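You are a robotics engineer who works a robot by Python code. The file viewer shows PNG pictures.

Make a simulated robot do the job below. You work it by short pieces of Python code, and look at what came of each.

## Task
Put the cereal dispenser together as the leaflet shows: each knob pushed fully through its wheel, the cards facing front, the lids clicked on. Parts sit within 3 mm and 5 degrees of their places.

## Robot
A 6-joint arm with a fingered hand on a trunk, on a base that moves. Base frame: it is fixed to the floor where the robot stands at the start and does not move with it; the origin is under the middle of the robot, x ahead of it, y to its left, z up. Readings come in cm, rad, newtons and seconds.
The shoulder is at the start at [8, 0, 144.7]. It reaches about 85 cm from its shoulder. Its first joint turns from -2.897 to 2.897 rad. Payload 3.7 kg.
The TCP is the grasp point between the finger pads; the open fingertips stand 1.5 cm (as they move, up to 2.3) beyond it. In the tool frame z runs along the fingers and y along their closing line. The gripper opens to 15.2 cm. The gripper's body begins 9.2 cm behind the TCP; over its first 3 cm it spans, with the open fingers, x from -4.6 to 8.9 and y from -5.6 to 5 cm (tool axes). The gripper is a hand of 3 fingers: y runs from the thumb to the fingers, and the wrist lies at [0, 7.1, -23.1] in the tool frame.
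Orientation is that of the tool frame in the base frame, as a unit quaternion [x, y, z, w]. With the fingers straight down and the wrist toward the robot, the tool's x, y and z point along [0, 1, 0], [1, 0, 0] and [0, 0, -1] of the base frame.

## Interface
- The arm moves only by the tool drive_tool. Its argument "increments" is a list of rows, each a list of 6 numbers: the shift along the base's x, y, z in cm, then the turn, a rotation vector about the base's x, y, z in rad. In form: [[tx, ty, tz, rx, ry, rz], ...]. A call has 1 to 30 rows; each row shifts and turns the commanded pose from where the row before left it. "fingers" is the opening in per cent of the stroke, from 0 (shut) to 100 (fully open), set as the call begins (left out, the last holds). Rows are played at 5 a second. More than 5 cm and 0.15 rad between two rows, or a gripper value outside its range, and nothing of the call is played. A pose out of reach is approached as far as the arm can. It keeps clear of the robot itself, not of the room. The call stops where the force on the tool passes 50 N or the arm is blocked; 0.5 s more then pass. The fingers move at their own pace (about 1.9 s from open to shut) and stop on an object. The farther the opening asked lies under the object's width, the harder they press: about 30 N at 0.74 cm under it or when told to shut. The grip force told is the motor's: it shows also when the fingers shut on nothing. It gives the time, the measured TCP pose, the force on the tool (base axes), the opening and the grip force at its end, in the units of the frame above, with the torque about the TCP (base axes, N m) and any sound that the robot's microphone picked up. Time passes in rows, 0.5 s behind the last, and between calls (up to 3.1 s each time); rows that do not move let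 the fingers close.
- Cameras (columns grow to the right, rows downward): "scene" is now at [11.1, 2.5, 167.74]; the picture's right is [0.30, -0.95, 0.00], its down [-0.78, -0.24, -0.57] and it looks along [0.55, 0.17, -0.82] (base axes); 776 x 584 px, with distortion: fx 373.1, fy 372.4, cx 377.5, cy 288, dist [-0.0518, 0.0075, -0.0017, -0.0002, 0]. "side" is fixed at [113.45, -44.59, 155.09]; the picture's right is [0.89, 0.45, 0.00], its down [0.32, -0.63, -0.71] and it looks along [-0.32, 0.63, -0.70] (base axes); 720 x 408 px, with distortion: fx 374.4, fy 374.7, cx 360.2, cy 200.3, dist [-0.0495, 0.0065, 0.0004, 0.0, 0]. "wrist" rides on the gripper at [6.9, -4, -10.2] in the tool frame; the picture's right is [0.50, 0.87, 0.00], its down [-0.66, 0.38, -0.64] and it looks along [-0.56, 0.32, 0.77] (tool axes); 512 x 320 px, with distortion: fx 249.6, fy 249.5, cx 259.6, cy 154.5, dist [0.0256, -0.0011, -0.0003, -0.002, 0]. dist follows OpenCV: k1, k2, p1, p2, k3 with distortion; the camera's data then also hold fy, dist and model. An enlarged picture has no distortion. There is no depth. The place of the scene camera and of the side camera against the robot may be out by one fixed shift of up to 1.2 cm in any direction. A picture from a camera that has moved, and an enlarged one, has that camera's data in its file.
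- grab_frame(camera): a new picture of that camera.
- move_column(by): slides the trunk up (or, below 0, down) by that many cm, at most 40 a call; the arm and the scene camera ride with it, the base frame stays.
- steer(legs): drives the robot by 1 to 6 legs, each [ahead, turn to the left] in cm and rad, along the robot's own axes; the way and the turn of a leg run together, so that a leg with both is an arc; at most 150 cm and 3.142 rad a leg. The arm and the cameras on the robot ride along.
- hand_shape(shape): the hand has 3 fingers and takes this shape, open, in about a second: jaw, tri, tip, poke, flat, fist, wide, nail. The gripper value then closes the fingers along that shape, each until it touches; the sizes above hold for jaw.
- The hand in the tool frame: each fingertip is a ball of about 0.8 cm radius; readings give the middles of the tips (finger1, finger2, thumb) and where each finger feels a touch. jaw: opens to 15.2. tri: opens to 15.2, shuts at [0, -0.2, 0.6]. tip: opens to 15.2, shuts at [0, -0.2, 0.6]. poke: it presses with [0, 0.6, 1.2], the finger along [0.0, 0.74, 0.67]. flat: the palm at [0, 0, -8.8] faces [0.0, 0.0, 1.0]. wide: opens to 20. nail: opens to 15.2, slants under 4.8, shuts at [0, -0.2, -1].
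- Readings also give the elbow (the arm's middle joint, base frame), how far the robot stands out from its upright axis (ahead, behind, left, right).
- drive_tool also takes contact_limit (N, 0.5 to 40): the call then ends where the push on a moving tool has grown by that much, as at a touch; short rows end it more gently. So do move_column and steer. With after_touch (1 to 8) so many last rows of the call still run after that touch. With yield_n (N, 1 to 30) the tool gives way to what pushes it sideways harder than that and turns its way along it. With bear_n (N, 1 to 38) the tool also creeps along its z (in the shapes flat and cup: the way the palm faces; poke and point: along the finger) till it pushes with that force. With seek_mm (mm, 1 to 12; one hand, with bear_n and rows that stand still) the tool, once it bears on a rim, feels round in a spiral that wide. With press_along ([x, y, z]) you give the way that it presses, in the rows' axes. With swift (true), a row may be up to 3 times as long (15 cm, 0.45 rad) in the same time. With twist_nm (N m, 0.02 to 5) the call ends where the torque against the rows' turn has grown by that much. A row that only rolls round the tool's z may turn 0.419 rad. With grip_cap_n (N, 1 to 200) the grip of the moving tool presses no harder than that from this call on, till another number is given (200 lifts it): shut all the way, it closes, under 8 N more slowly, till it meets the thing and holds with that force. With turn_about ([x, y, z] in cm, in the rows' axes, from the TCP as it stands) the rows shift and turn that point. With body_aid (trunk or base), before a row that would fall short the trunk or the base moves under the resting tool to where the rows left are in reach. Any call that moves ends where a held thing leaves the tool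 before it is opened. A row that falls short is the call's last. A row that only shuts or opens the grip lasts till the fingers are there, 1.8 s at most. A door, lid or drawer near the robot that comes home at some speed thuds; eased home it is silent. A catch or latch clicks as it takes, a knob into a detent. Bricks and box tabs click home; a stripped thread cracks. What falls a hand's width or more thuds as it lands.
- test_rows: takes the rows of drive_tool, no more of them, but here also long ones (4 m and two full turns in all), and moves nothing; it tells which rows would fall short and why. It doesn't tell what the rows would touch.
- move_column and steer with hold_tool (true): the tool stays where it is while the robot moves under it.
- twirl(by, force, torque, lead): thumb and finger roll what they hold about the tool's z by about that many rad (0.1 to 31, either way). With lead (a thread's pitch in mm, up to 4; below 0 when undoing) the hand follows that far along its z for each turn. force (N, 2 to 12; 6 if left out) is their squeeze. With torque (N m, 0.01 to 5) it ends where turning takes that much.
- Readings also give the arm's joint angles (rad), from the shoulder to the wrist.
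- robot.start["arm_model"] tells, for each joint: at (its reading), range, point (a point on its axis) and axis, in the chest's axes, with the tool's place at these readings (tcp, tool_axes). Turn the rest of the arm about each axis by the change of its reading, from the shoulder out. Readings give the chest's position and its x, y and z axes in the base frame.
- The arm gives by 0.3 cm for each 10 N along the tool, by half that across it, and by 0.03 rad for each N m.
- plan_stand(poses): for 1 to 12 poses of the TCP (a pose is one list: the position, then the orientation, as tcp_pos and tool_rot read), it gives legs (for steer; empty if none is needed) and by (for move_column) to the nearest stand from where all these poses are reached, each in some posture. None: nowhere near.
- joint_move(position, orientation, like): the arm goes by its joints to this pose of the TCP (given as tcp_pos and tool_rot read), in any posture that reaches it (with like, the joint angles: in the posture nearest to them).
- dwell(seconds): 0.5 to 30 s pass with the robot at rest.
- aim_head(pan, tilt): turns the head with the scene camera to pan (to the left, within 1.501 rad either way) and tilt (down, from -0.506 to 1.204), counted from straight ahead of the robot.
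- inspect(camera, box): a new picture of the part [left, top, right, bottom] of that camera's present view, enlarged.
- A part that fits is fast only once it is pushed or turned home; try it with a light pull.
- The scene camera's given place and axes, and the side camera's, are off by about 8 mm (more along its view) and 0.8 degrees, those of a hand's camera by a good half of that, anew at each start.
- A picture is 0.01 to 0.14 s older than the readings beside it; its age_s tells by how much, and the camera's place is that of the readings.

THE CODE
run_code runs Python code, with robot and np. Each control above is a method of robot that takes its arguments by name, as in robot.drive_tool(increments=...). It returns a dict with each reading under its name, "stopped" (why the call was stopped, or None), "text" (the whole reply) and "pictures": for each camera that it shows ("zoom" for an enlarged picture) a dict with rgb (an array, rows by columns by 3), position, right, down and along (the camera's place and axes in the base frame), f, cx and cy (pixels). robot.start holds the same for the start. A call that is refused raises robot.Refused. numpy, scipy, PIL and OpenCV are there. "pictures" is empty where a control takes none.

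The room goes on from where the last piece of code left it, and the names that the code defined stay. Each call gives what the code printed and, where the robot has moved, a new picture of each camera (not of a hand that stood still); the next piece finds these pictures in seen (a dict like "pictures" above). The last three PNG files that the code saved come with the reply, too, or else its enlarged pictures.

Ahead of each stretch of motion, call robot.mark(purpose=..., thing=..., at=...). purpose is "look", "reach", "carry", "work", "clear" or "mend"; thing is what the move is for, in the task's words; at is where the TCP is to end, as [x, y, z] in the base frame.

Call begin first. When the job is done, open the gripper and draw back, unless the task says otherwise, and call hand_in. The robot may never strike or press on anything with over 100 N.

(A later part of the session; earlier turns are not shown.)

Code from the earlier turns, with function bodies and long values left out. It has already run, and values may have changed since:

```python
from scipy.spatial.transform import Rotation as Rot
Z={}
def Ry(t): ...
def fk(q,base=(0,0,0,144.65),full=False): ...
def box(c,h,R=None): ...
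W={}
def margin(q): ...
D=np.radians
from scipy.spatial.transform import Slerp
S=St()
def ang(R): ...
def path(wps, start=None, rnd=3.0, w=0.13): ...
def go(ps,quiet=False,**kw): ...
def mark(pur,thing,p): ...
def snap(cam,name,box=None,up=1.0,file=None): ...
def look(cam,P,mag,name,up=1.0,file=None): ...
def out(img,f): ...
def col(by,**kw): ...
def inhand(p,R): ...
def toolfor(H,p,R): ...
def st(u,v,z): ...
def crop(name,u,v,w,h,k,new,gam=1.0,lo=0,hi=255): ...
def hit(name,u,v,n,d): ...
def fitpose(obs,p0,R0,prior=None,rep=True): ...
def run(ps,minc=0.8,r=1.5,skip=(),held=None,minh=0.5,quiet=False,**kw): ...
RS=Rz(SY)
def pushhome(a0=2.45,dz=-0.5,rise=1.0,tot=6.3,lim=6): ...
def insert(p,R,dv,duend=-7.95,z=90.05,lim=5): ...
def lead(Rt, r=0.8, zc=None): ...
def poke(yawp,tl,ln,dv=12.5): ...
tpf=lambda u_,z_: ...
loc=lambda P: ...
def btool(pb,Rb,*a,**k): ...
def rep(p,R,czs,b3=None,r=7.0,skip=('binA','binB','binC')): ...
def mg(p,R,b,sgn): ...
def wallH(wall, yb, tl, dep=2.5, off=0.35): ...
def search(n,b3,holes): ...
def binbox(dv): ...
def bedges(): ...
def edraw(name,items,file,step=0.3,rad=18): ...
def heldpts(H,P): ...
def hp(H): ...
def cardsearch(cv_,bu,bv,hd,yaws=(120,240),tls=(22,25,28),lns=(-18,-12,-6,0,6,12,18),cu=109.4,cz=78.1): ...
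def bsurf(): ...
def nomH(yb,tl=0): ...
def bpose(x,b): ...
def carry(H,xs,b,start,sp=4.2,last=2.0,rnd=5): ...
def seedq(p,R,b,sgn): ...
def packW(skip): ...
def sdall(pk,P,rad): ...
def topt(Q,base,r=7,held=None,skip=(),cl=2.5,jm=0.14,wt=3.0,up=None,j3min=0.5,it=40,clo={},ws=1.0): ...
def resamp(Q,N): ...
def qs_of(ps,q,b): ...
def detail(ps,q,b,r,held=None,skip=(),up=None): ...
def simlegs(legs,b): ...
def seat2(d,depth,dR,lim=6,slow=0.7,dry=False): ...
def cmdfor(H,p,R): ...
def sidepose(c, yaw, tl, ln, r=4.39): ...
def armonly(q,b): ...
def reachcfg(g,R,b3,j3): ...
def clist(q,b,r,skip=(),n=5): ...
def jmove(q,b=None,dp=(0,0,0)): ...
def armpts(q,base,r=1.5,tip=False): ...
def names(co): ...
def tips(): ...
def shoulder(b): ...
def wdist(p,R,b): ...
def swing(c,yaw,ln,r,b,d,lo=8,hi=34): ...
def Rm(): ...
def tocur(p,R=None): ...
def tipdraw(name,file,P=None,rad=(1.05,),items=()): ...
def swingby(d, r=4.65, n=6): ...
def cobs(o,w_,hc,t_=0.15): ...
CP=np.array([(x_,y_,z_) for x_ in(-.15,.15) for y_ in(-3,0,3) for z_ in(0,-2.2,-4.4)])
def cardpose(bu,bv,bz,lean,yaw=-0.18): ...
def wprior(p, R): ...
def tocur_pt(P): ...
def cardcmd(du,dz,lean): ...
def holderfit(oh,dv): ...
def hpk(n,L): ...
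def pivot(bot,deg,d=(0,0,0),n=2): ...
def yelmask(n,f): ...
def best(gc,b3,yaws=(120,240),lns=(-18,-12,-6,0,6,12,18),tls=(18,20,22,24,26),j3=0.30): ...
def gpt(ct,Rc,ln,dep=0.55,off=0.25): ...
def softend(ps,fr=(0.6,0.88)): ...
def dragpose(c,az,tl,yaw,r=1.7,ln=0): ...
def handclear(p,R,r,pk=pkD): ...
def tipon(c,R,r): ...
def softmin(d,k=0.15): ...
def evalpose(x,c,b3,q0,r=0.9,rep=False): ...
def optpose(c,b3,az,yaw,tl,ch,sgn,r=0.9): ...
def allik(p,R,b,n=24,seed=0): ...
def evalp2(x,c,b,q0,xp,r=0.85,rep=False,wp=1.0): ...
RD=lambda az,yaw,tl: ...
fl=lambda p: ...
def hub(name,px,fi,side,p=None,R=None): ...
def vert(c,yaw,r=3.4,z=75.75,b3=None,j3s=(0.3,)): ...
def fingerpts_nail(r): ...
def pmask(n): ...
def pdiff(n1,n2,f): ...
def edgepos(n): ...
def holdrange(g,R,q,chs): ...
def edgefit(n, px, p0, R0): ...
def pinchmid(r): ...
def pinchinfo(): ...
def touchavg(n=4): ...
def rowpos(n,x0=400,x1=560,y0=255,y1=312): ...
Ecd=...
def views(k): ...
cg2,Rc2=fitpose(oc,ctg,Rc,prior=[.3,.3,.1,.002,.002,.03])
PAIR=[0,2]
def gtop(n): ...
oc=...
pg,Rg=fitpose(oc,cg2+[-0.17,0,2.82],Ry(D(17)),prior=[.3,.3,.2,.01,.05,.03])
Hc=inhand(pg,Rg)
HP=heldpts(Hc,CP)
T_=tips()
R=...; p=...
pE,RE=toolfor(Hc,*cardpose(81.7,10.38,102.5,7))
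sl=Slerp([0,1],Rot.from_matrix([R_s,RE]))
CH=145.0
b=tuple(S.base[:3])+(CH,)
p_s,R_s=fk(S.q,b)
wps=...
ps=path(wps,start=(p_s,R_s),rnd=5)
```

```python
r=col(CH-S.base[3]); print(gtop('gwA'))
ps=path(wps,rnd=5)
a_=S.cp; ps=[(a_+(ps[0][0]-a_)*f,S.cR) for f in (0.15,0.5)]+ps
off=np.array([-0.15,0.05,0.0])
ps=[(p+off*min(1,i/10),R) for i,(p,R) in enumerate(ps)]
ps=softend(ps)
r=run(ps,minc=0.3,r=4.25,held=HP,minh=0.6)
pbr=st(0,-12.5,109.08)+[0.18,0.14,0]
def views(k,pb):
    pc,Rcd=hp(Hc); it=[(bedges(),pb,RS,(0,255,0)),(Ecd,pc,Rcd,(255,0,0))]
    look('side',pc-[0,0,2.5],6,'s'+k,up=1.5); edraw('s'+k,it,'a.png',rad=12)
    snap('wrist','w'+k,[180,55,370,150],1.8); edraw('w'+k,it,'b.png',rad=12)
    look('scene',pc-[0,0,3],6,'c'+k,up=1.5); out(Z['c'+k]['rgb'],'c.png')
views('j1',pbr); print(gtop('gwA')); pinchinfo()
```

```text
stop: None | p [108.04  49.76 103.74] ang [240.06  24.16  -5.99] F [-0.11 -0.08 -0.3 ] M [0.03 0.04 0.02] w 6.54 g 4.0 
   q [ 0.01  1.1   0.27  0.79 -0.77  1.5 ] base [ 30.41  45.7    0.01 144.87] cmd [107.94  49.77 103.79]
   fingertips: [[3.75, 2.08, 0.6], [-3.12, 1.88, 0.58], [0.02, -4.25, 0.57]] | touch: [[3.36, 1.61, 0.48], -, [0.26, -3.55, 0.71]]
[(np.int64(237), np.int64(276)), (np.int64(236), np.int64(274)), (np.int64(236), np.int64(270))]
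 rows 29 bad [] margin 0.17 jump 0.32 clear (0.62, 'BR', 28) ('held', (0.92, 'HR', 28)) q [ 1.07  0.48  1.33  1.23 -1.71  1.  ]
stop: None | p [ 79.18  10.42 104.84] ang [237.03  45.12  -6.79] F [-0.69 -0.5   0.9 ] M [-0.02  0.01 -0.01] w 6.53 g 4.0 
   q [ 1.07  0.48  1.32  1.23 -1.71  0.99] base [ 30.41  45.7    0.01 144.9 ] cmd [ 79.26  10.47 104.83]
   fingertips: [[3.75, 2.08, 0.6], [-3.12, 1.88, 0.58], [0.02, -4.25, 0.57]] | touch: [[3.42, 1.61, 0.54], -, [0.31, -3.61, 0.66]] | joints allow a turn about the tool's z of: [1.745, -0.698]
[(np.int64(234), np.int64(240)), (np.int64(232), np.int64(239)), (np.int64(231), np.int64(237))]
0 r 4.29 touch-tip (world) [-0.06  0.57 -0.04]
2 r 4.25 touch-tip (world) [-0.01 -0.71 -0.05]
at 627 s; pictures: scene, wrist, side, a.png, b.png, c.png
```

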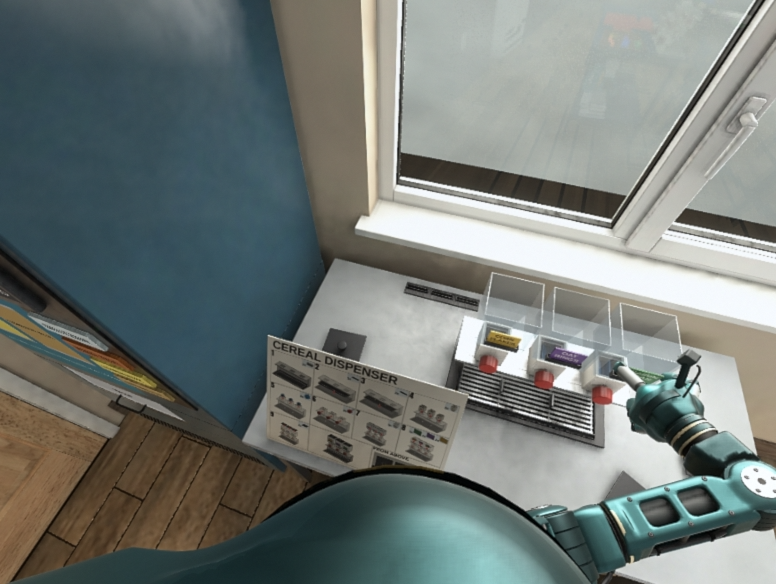

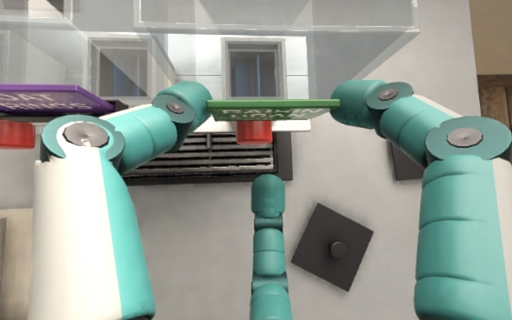

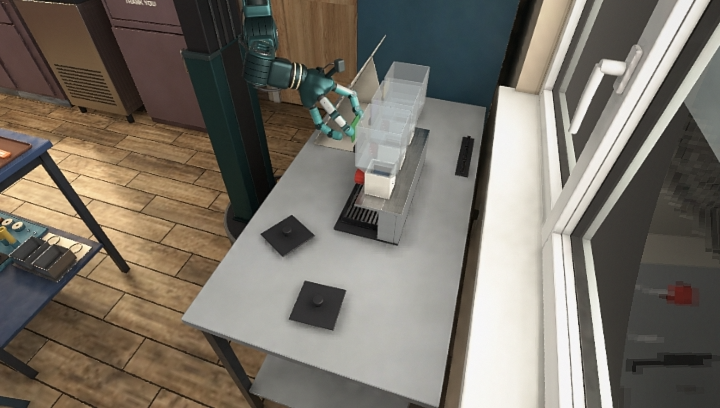

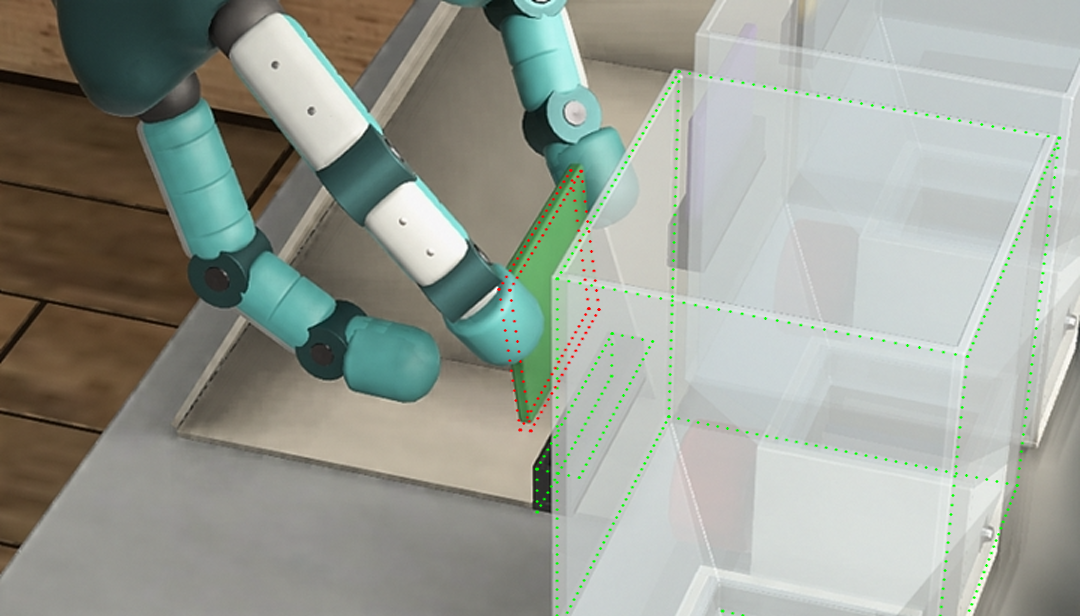

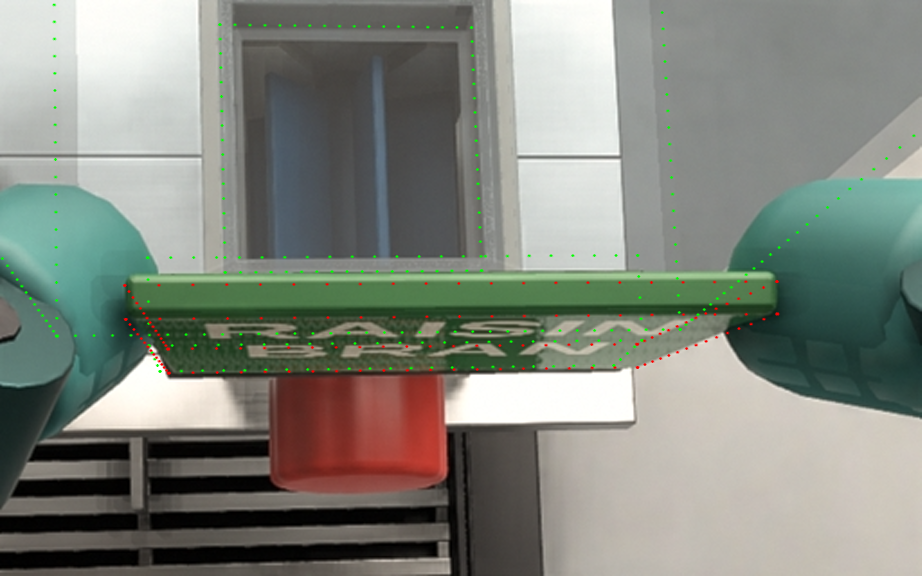

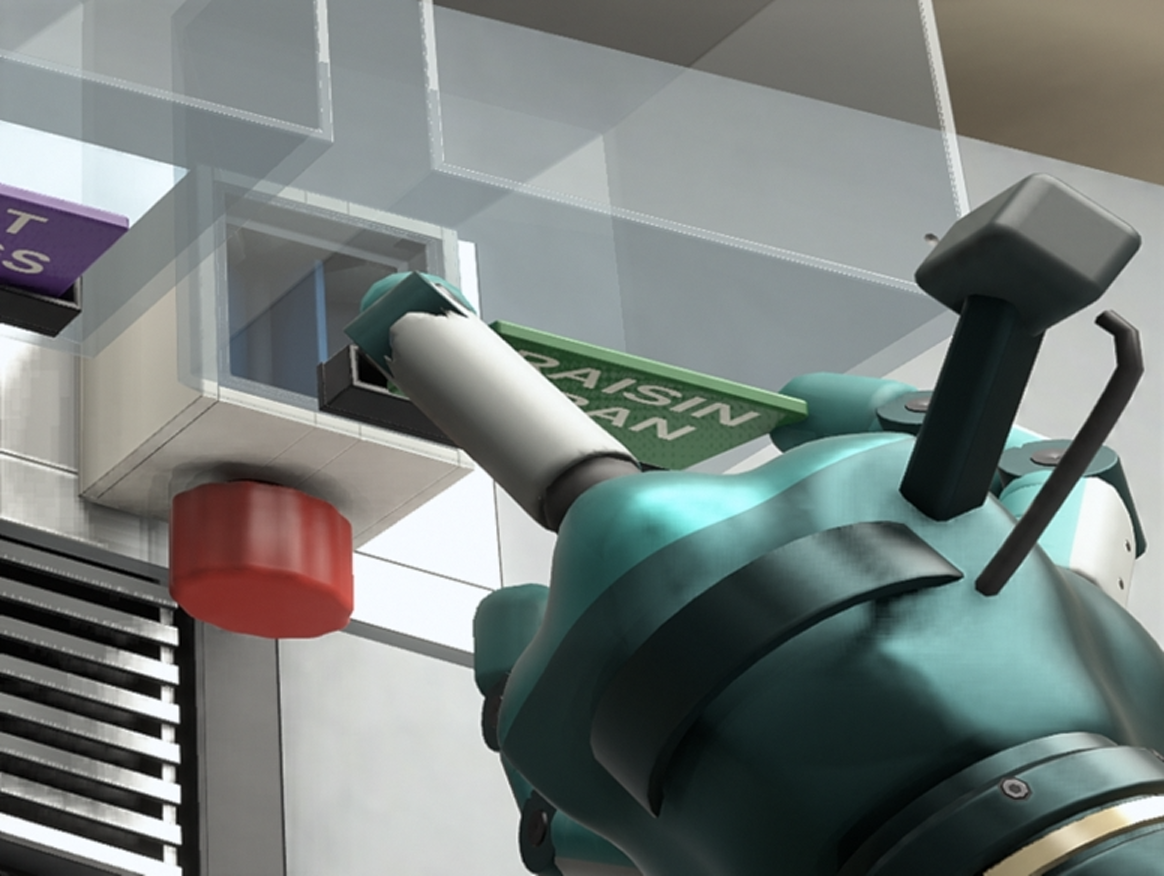

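```python
out(crop('sj1',570,340,220,400,2.6,'sj1c',gam=0.8),'a.png')
snap('wrist','hw3',[195,85,275,135],1.8); out(crop('hw3',461,288,922,576,1,'t',gam=0.6),'b.png')
snap('wrist','hw4',[270,85,350,135],1.8); out(crop('hw4',461,288,922,576,1,'t',gam=0.6),'c.png')
```

```text
at 627 s; pictures: a.png, b.png, c.png
```

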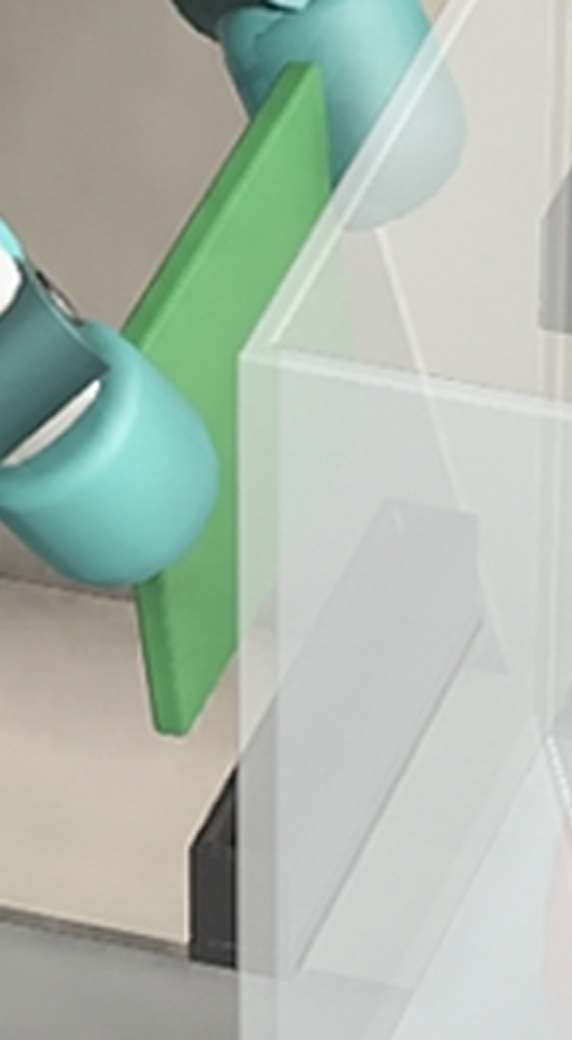

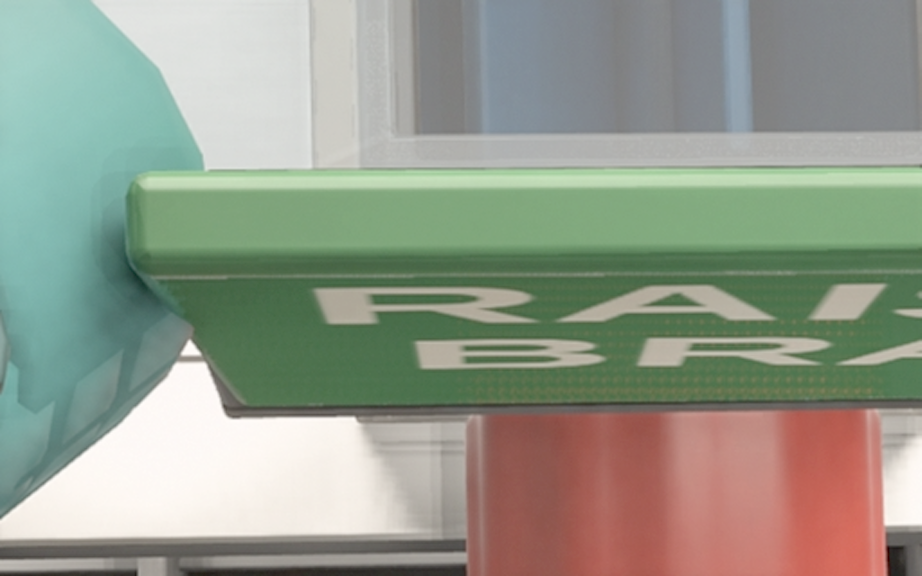

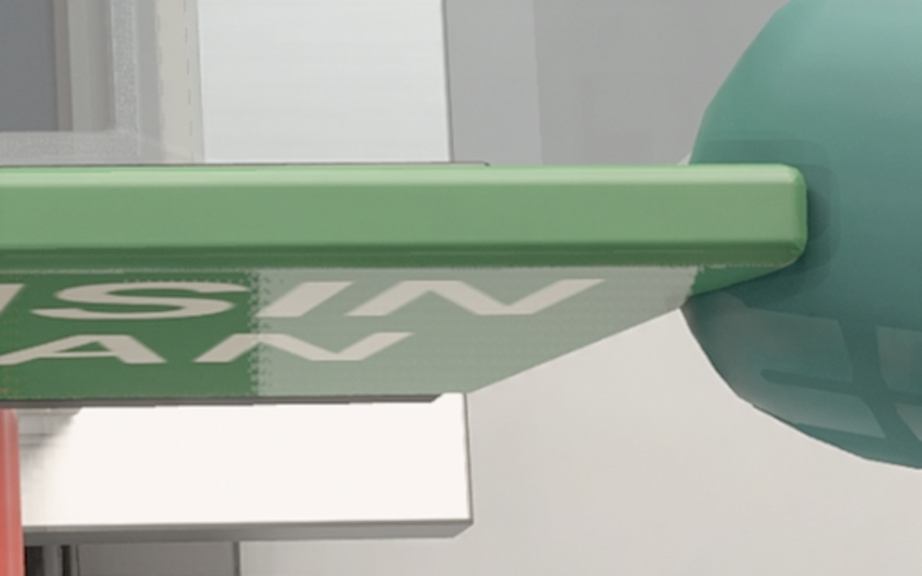

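```python
pc,Rcd=hp(Hc)
oc=[('hw3',124,171,(0.19,3,0)),('hw3',124,275,(-0.19,3,0)),('hw4',807,164,(0.19,-3,0)),('hw4',807,264,(-0.19,-3,0)),('hw3',240,404,(-0.19,2.97,-4.35)),('hw4',467,391,(-0.19,-2.97,-4.35))]
pg,Rg=fitpose(oc,pc,Rcd,prior=[.3,.3,.2,.01,.05,.03]); print('wrist: bottom',pg+Rg@[0,0,-4.4])
os_=[('sj1c',291,60,(-0.19,3,0)),('sj1c',321,64,(0.19,3,0)),('sj1c',157,733,(-0.19,-3,-4.4)),('sj1c',186,737,(0.19,-3,-4.4))]
pg2,Rg2=fitpose(os_,pg,Rg,prior=[.3,.1,.3,.01,.05,.005]); print('side: bottom',pg2+Rg2@[0,0,-4.4])
oh=[('hw3',226,418,(-6.45,3.35,-8.95)),('hw4',432,402,(-6.45,-3.35,-8.95)),('hw4',488,161,(-5.43,-3.35,-7.5))]
hs,Rh=holderfit(oh,-12.5); print('wrist holder',hs)
oh2=[('sj1c',190,848,(-6.45,-3.35,-7.5)),('sj1c',190,962,(-6.45,-3.35,-8.95)),('sj1c',381,499,(-6.45,3.35,-7.5))]
pb_,Rb_=fitpose(oh2,hs-RS@[-5.94,0,-7.5],RS,prior=[.5,.1,.5,.003,.003,.005]); print('side holder',pb_+Rb_@[-5.94,0,-7.5])
print(tips())
```

```text
fit [ 80.97  10.38 106.88] rpy [ 0.14 -6.93 -0.27] res [1.4 2.4 1.9 1.6 5.4 7.6]
wrist: bottom [ 81.51  10.39 102.51]
fit [ 80.96  10.43 107.09] rpy [-0.19 -6.89 -0.26] res [2.1 2.5 3.1 2.5]
side: bottom [ 81.49  10.41 102.73]
fit [ 88.32  10.33 108.98] rpy [-0.04  0.09  0.35] res [0.4 8.2 3.7]
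wrist holder [ 82.36  10.28 101.49]
fit [ 88.27  10.3  109.2 ] rpy [-0.12 -0.01  0.15] res [1.8 0.3 1.6]
side holder [ 82.33  10.27 101.7 ]
[[ 81.02   6.78 106.28]
 [ 77.02  10.19 101.85]
 [ 81.23  14.1  105.66]]
at 627 s; pictures: none, as the robot has not moved
```

```python
Hc=inhand(pg,Rg); HP=heldpts(Hc,CP)
hsR=np.array([82.36,10.28,101.49]); pbr=hsR-RS@[-5.94,0,-7.5]
wp=[cmdfor(Hc,*cardpose(*a)) for a in ((81.75,10.36,102.42,7.3,-0.1),(82.05,10.32,102.25,7.8,0.05),(82.27,10.29,102.0,8.3,0.2),(82.35,10.28,101.7,8.5,0.25),(82.36,10.28,101.4,8.5,0.25))]
r=run(wp,minc=-1,r=4.25,skip=('BR','HR'),contact_limit=3)
print(hp(Hc)[0],tips())
look('side',(82.3,10.3,103),6,'sj2',up=1.5); out(crop('sj2',540,310,220,400,2.6,'sj2c',gam=0.8),'a.png')
snap('wrist','hw3',[195,85,275,135],1.8); out(crop('hw3',461,288,922,576,1,'t',gam=0.6),'b.png')
snap('wrist','hw4',[270,85,350,135],1.8); out(crop('hw4',461,288,922,576,1,'t',gam=0.6),'c.png')
```

```text
rows 5 bad [] margin 0.30 jump 0.02 clear (1.84, 'BM', 4)  q [ 1.07  0.49  1.24  1.24 -1.68  0.91]
stop: None | p [ 79.98  10.29 103.64] ang [237.53  46.29  -6.58] F [-1.68  0.27  0.3 ] M [ 0.01 -0.01  0.04] w 6.53 g 4.1 
   q [ 1.07  0.5   1.24  1.24 -1.68  0.92] base [ 30.41  45.7    0.01 144.91] cmd [ 80.05  10.34 103.65]
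   fingertips: [[3.75, 2.08, 0.6], [-3.12, 1.88, 0.58], [0.02, -4.25, 0.57]] | touch: [[3.51, 1.61, 0.57], -, [0.32, -3.86, 0.8]] | joints allow a turn about the tool's z of: [1.92, -4.189]
[ 81.73  10.27 105.72] [[ 81.83   6.67 105.13]
 [ 77.88  10.03 100.61]
 [ 81.98  13.98 104.48]]
at 629 s; pictures: scene, wrist, side, a.png, b.png, c.png
```

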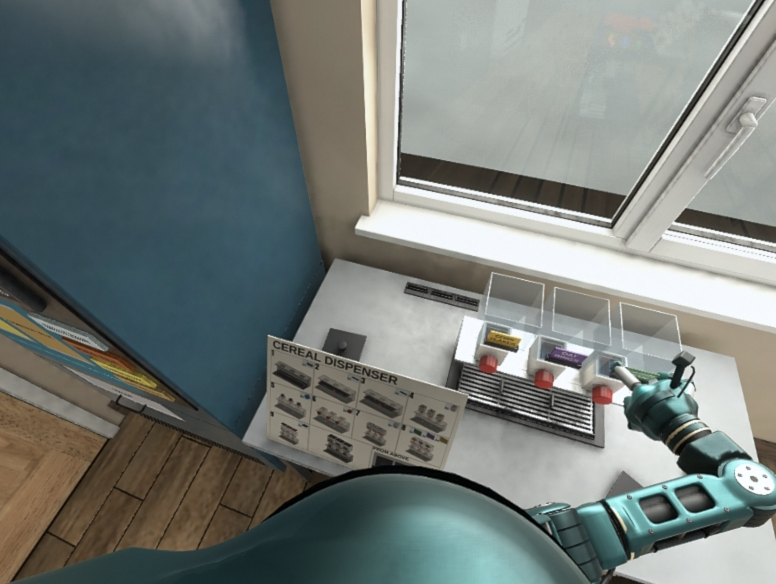

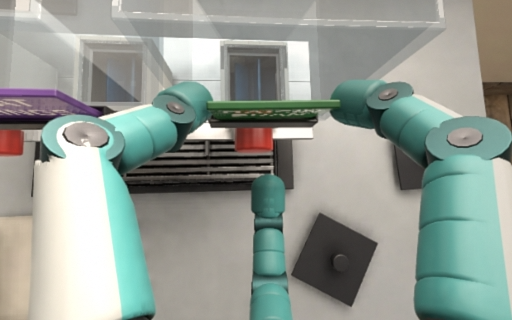

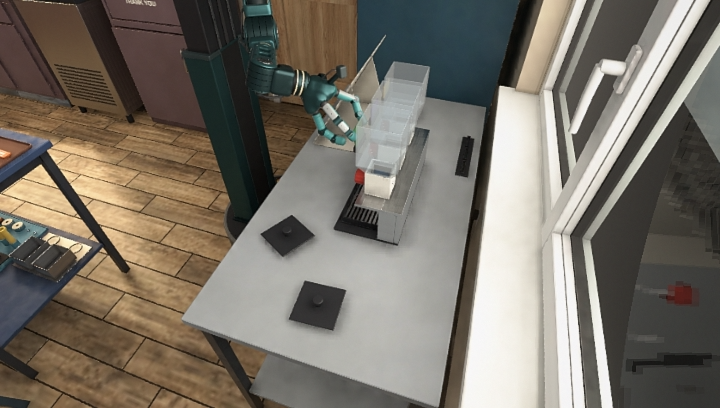

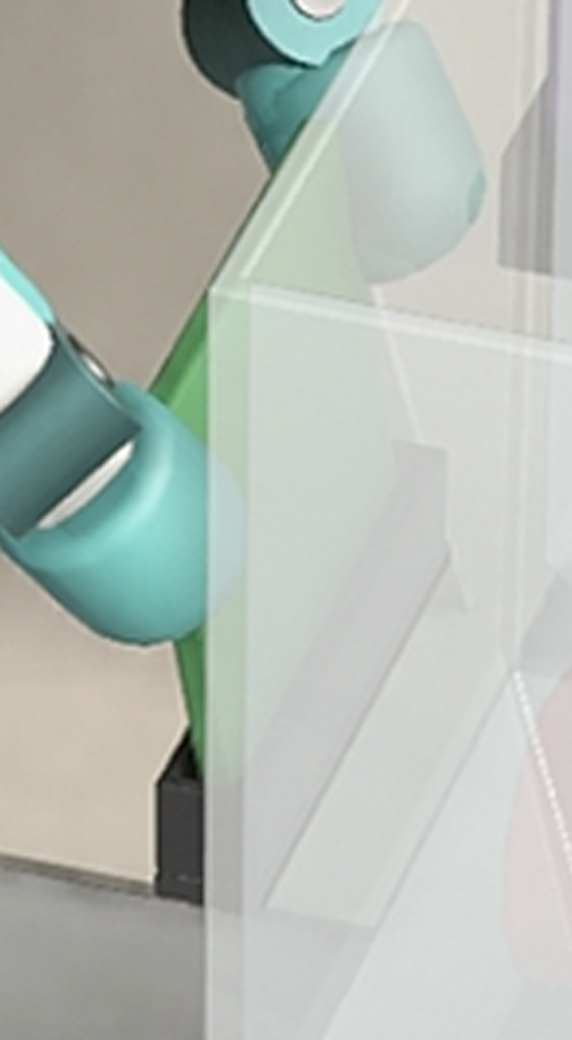

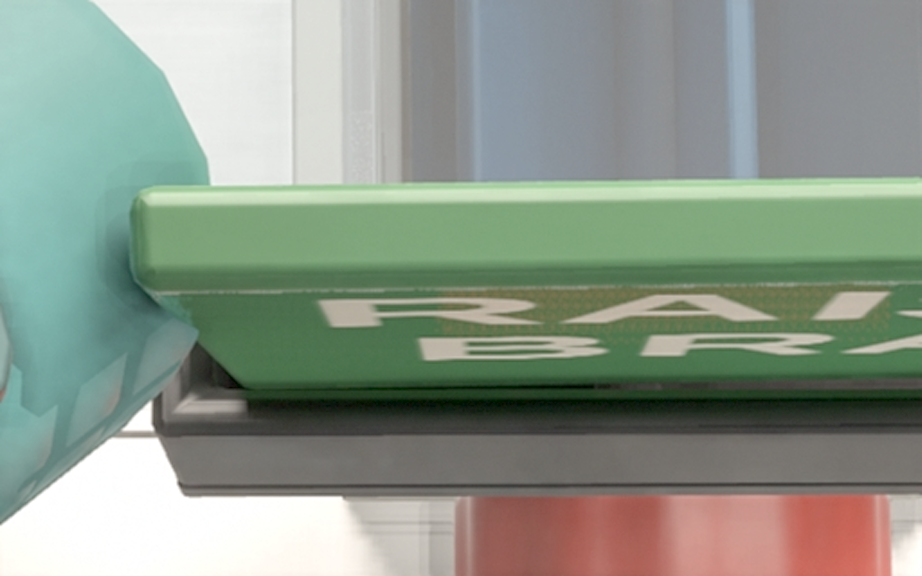

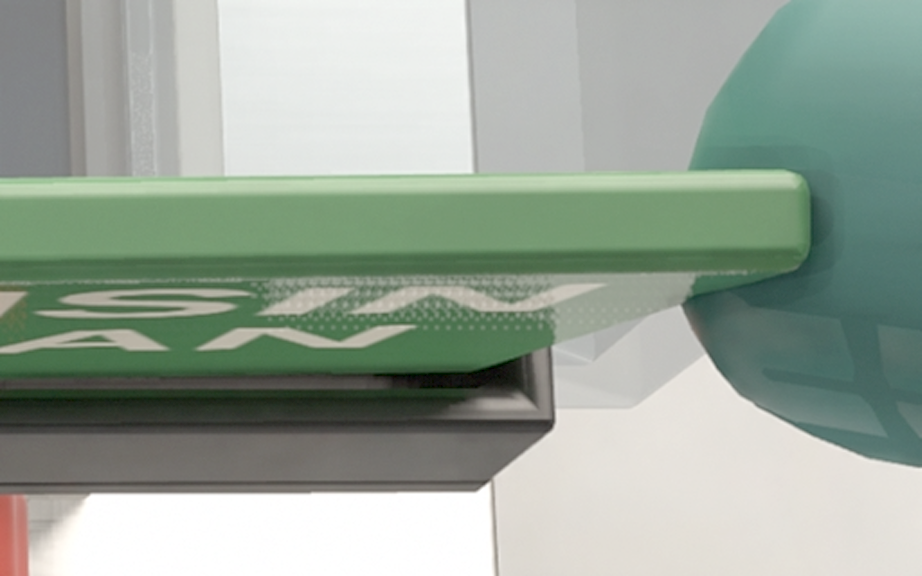

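```python
p0=S.cp.copy(); R0=S.cR.copy()
ps=[(p0+np.array([0.0,0,-0.62*s]),R0) for s in (0.25,0.55,0.8,1.0)]
r=run(ps,minc=-1,r=4.25,skip=('BR','HR'),contact_limit=2.5)
print(hp(Hc)[0],tips())
look('side',(82.3,10.3,103),6,'sj3',up=1.5); out(crop('sj3',540,310,220,400,2.6,'sj3c',gam=0.8),'a.png')
snap('wrist','hw3',[195,85,275,135],1.8); out(crop('hw3',461,288,922,576,1,'t',gam=0.6),'b.png')
snap('wrist','hw4',[270,85,350,135],1.8); out(crop('hw4',461,288,922,576,1,'t',gam=0.6),'c.png')
```

```text
rows 4 bad [] margin 0.33 jump 0.01 clear (1.85, 'BM', 0)  q [ 1.07  0.49  1.22  1.24 -1.67  0.89]
stop: None | p [ 79.95  10.32 103.13] ang [237.56  46.39  -6.58] F [-1.96  0.42  1.1 ] M [ 0.03 -0.04  0.03] w 6.53 g 3.9 
   q [ 1.07  0.49  1.22  1.24 -1.68  0.9 ] base [ 30.41  45.7    0.01 144.92] cmd [ 80.05  10.34 103.03]
   fingertips: [[3.75, 2.08, 0.6], [-3.12, 1.88, 0.58], [0.02, -4.25, 0.57]] | touch: [[3.4, 1.53, 0.62], -, [0.28, -3.87, 0.89]] | joints allow a turn about the tool's z of: [1.92, -4.189]
[ 81.7   10.3  105.21] [[ 81.8    6.7  104.62]
 [ 77.86  10.06 100.1 ]
 [ 81.94  14.02 103.98]]
at 630 s; pictures: scene, wrist, side, a.png, b.png, c.png
```

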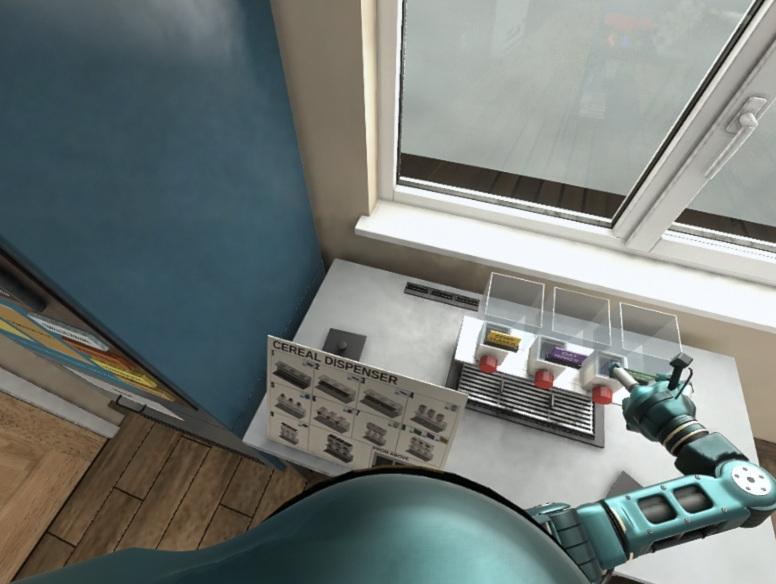

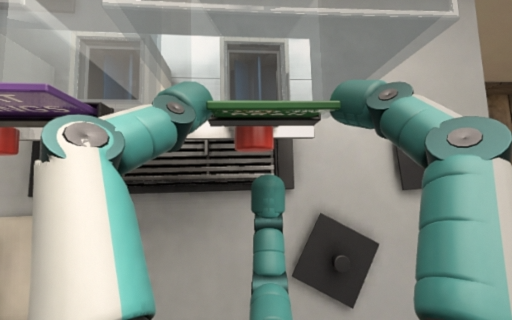

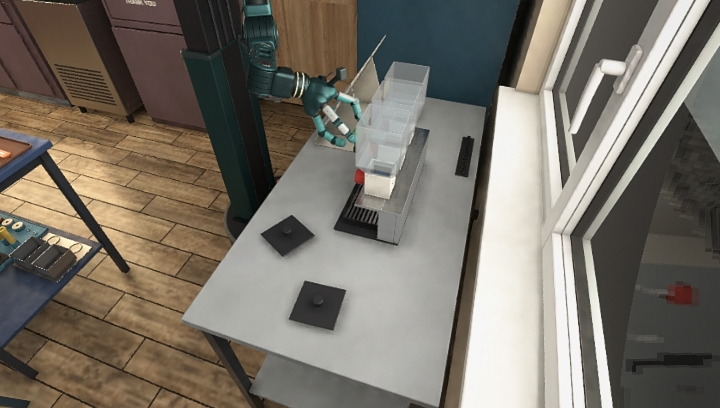

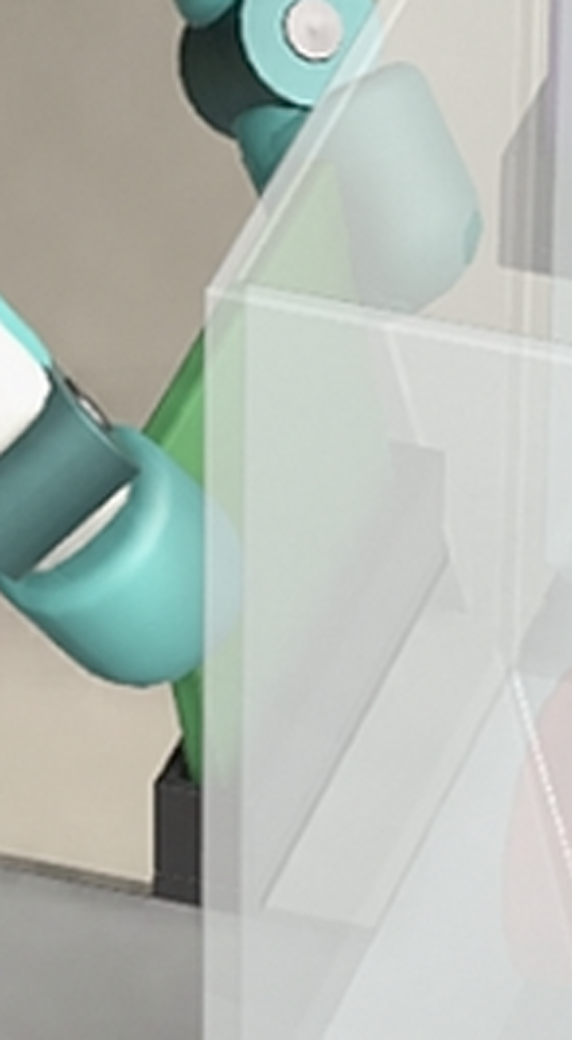

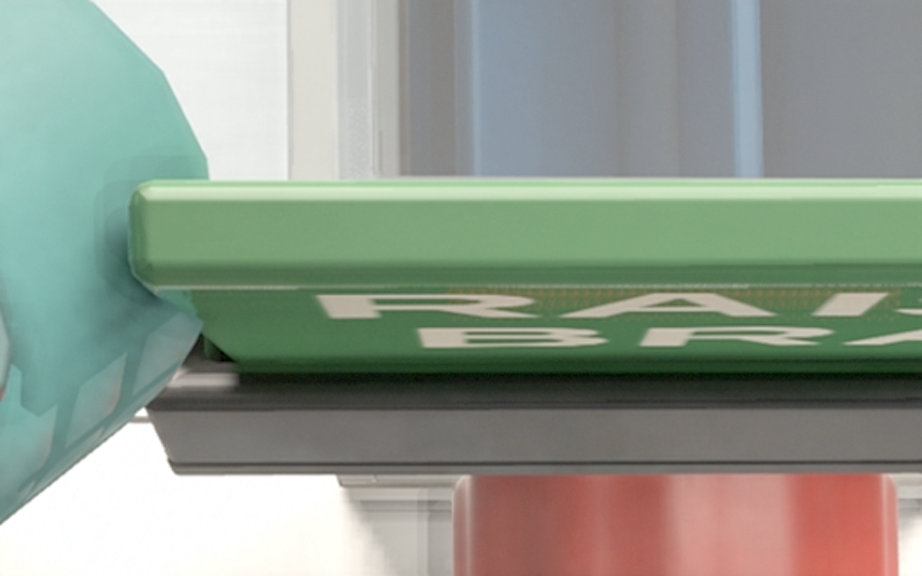

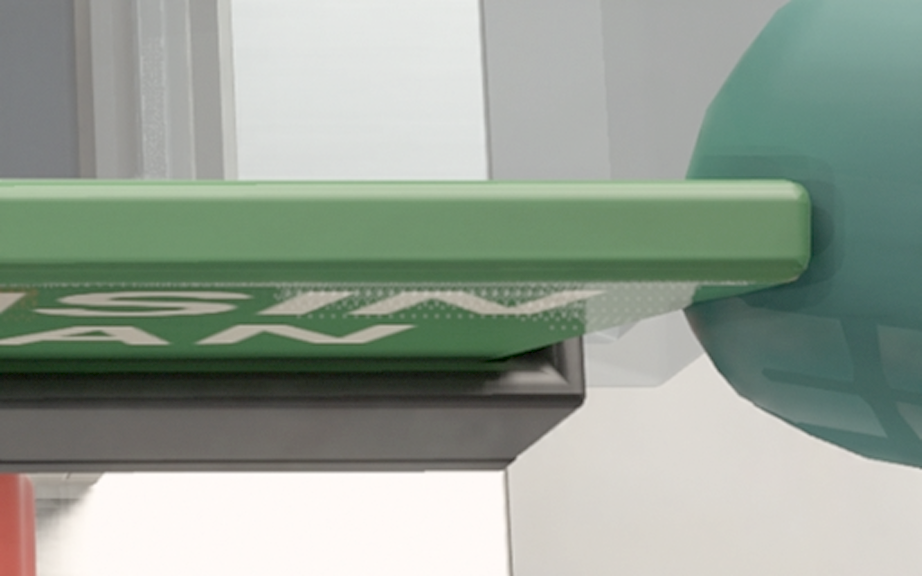

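```python
mark('clear','RAISIN BRAN card',S.p+[-1.3,0,-0.1])
p0=S.cp.copy(); R0=S.cR.copy()
r=go([(p0+np.array(d),R0) for d in ([-0.08,0,0.02],[-0.16,0,0.04])],grip_cap_n=1); print(tips())
r=go([(p0+np.array(d),R0) for d in ([-0.38,0,0.04],[-0.68,0,0.02],[-1.05,0,-0.06],[-1.38,0,-0.15])],fingers=51,grip_cap_n=200); print(tips())
look('side',(82.3,10.3,103),6,'sj4',up=1.5); out(crop('sj4',540,310,220,400,2.6,'sj4c',gam=0.8),'a.png')
snap('wrist','hw3',[180,55,370,150],1.8); out(crop('hw3',461,288,922,576,1,'t',gam=0.7),'b.png')
```

```text
stop: None | p [ 79.78  10.33 103.04] ang [237.48  46.33  -6.58] F [-0.36 -0.35  0.8 ] M [ 0.02 -0.02  0.  ] w 6.73 g 1.8 
   q [ 1.07  0.49  1.23  1.24 -1.68  0.9 ] base [ 30.41  45.7    0.01 144.92] cmd [ 79.89  10.34 103.07]
   fingertips: [[3.7, 2.16, 0.68], [-3.45, 2.06, 0.47], [0.02, -4.25, 0.57]] | touch: [[3.42, 1.63, 0.6], -, [0.36, -3.95, 0.9]] | joints allow a turn about the tool's z of: [1.92, -4.189]
[[ 81.62   6.65 104.42]
 [ 77.35  10.07  99.82]
 [ 81.78  14.02 103.89]]
stop: None | p [ 78.55  10.4  102.85] ang [237.56  46.24  -6.6 ] F [-0.33  0.46 -0.1 ] M [ 0.   -0.04  0.02] w 7.62 g 0.1 
   q [ 1.09  0.47  1.26  1.24 -1.7   0.9 ] base [ 30.41  45.7    0.01 144.92] cmd [ 78.67  10.34 102.88]
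   fingertips: [[4.08, 2.46, 0.75], [-4.07, 2.27, 0.6], [-0.02, -4.7, 0.65]] | joints allow a turn about the tool's z of: [1.92, -4.189]
[[ 80.57   6.28 104.35]
 [ 75.77  10.24  99.07]
 [ 80.76  14.51 103.75]]
at 632 s; pictures: scene, wrist, side, a.png, b.png
```

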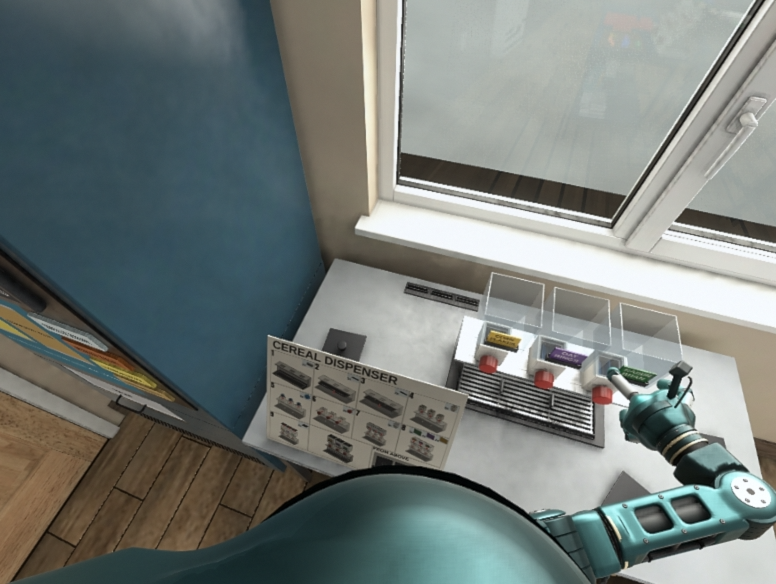

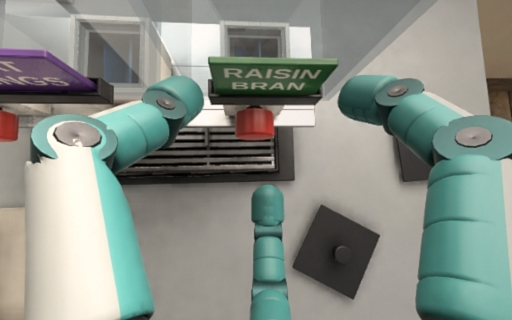

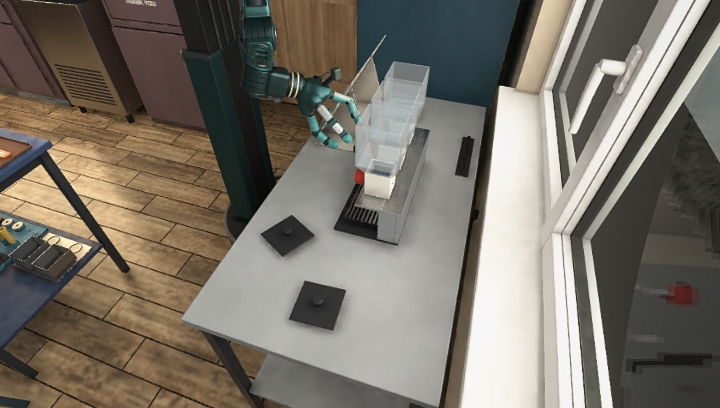

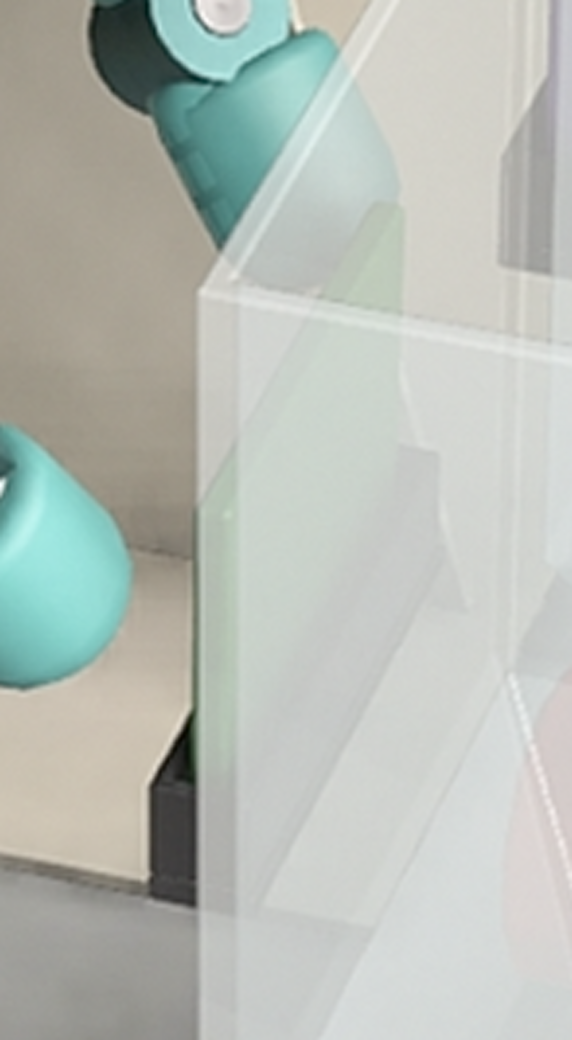

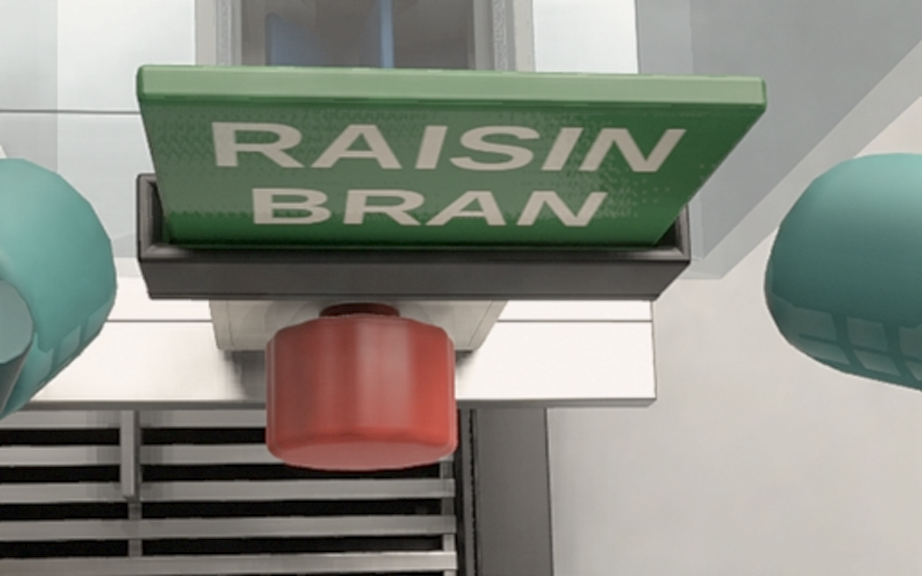

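```python
a=hit('sj4c',404,212,[0,1,0],13.28); b=hit('sj4c',399,440,[0,1,0],13.28); print(a,b,np.degrees(np.arctan2(b[0]-a[0],a[2]-b[2])))
print(hit('sj4c',196,512,[0,1,0],7.28),hit('sj4c',193,770,[0,1,0],7.28),hit('sj4c',150,784,[0,1,0],6.93))
W['cg']=box((82.35,10.28,102.5),(0.2,3,2.2))
print([k for k in Z if k.startswith('L') or k.startswith('lf') or k.startswith('leaf')])
look('side',(65.56,-3.5,75.5),6,'L1s',up=1.5,file='a.png'); look('side',(82.04,-21.05,75.5),6,'L2s',up=1.5,file='b.png')
snap('wrist','L1w2',[275,200,395,310],1.8,file='c.png')
```

```text
[ 82.56  13.28 104.89] [ 82.56  13.28 102.  ] -0.15403570743279407
[ 82.22   7.28 104.97] [ 82.18   7.28 101.75] [ 81.83   6.93 101.73]
['L1w', 'L2w', 'L3w', 'L3h', 'L1a', 'L2a']
at 632 s; pictures: a.png, b.png, c.png
```

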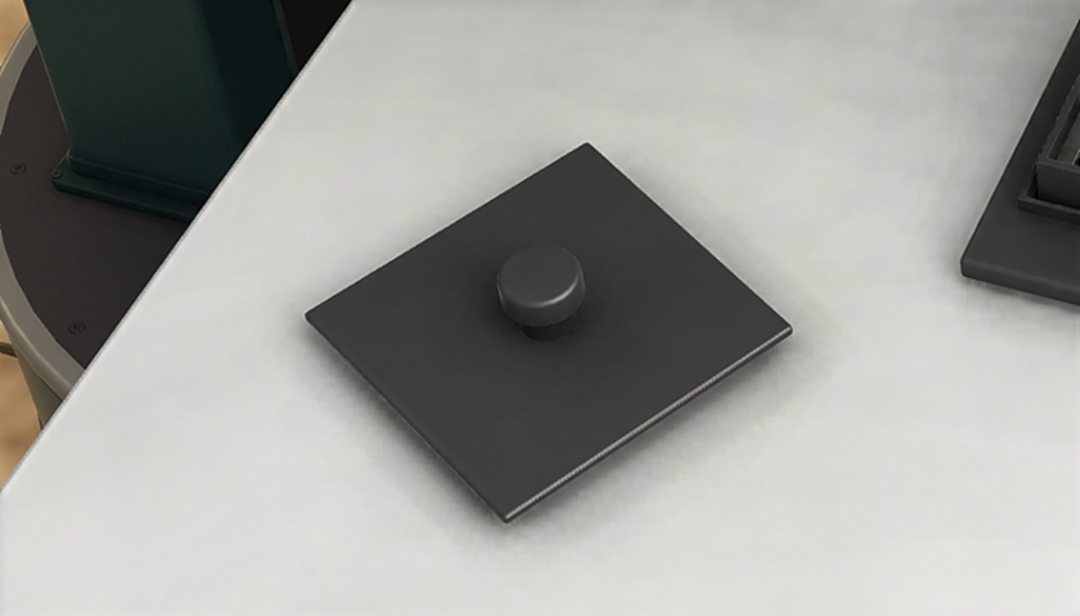

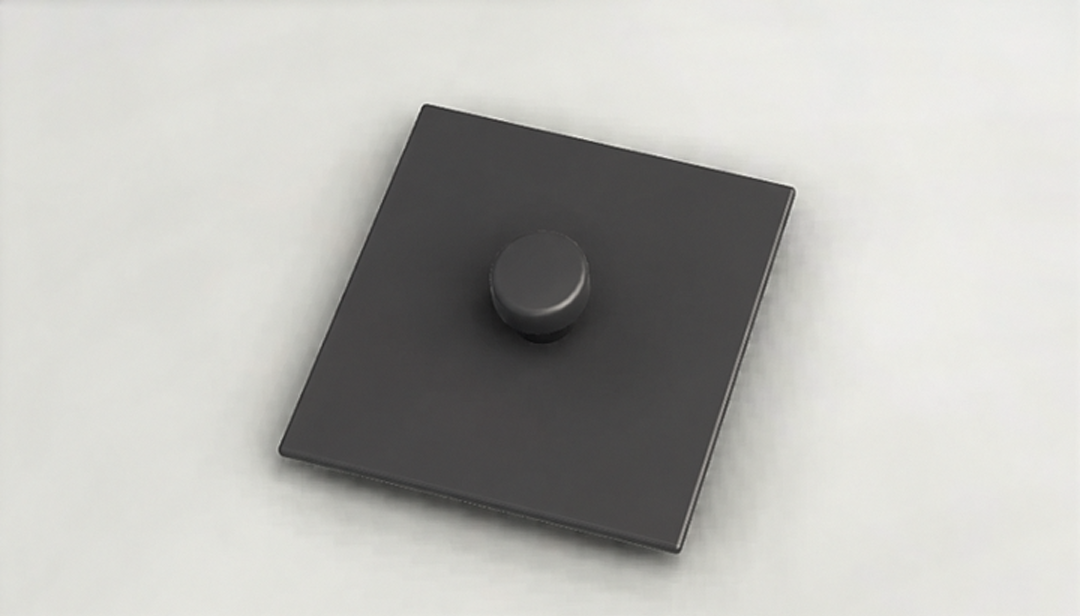

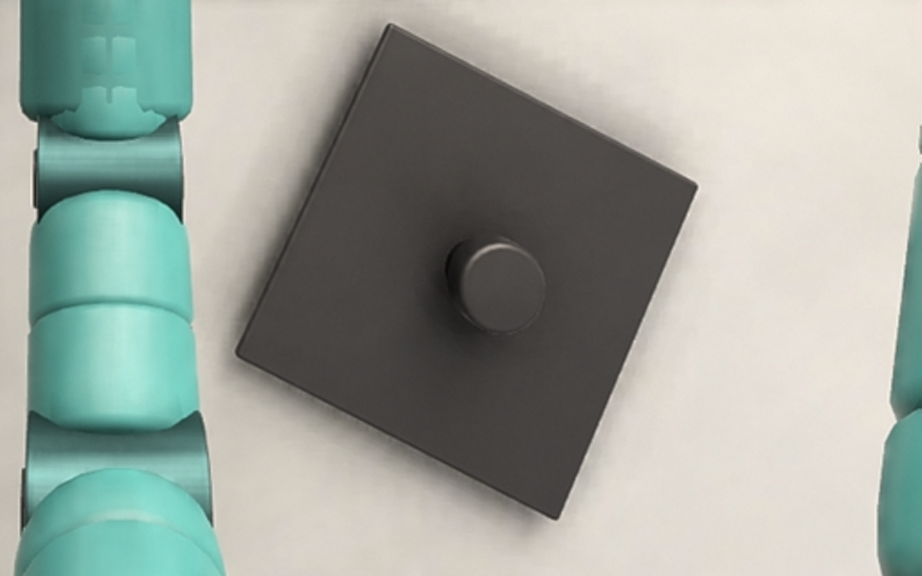

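```python
def quad(n,px,z):
    P=np.array([hit(n,*p,[0,0,1],z) for p in px]); E=np.roll(P,-1,0)-P
    print(n,'c',P.mean(0),'sides',np.linalg.norm(E,axis=1),'ang',np.degrees(np.arctan2(E[:,1],E[:,0]))%90); return P
for z in (74.9,75.1):
    quad('L1s',[(587,141),(794,328),(507,519),(303,315)],z)
    quad('L1w2',[(389,23),(698,185),(558,520),(236,352)],z)
    quad('L2s',[(424,102),(796,188),(680,551),(277,450)],z)
for z in (76.8,77.1,77.4):
    print(z,hit('L1s',540,274,[0,0,1],z),hit('L1w2',503,288,[0,0,1],z),hit('L2s',541,273,[0,0,1],z))
look('scene',(83.42,72.29,75.5),6,'L3c',up=1.5,file='a.png')
snap('scene','lf9',[262,395,362,470],1.5,file='b.png')
snap('scene','lf10',[340,410,460,500],1.5,file='c.png')
```

```text
L1s c [65.66 -3.47 74.9 ] sides [11.02 10.92 10.96 11.02] ang [61.01 60.92 61.55 61.21]
L1w2 c [65.63 -3.67 74.9 ] sides [11.   10.91 11.02 10.86] ang [60.94 61.18 60.7  61.05]
L2s c [ 82.15 -21.05  74.9 ] sides [10.99 10.97 11.02 10.99] ang [3.24 3.47 3.31 3.33]
L1s c [65.76 -3.61 75.1 ] sides [10.99 10.89 10.94 10.99] ang [61.01 60.92 61.55 61.21]
L1w2 c [65.68 -3.59 75.1 ] sides [10.94 10.85 10.97 10.81] ang [60.94 61.18 60.7  61.05]
L2s c [ 82.2  -21.15  75.1 ] sides [10.96 10.95 10.99 10.96] ang [3.24 3.47 3.31 3.33]
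76.8 [65.5  -3.19 76.8 ] [65.52 -3.82 76.8 ] [ 82.12 -20.9   76.8 ]
77.1 [65.65 -3.42 77.1 ] [65.61 -3.7  77.1 ] [ 82.2  -21.06  77.1 ]
77.4 [65.8  -3.64 77.4 ] [65.69 -3.58 77.4 ] [ 82.29 -21.21  77.4 ]
at 632 s; pictures: a.png, b.png, c.png
```

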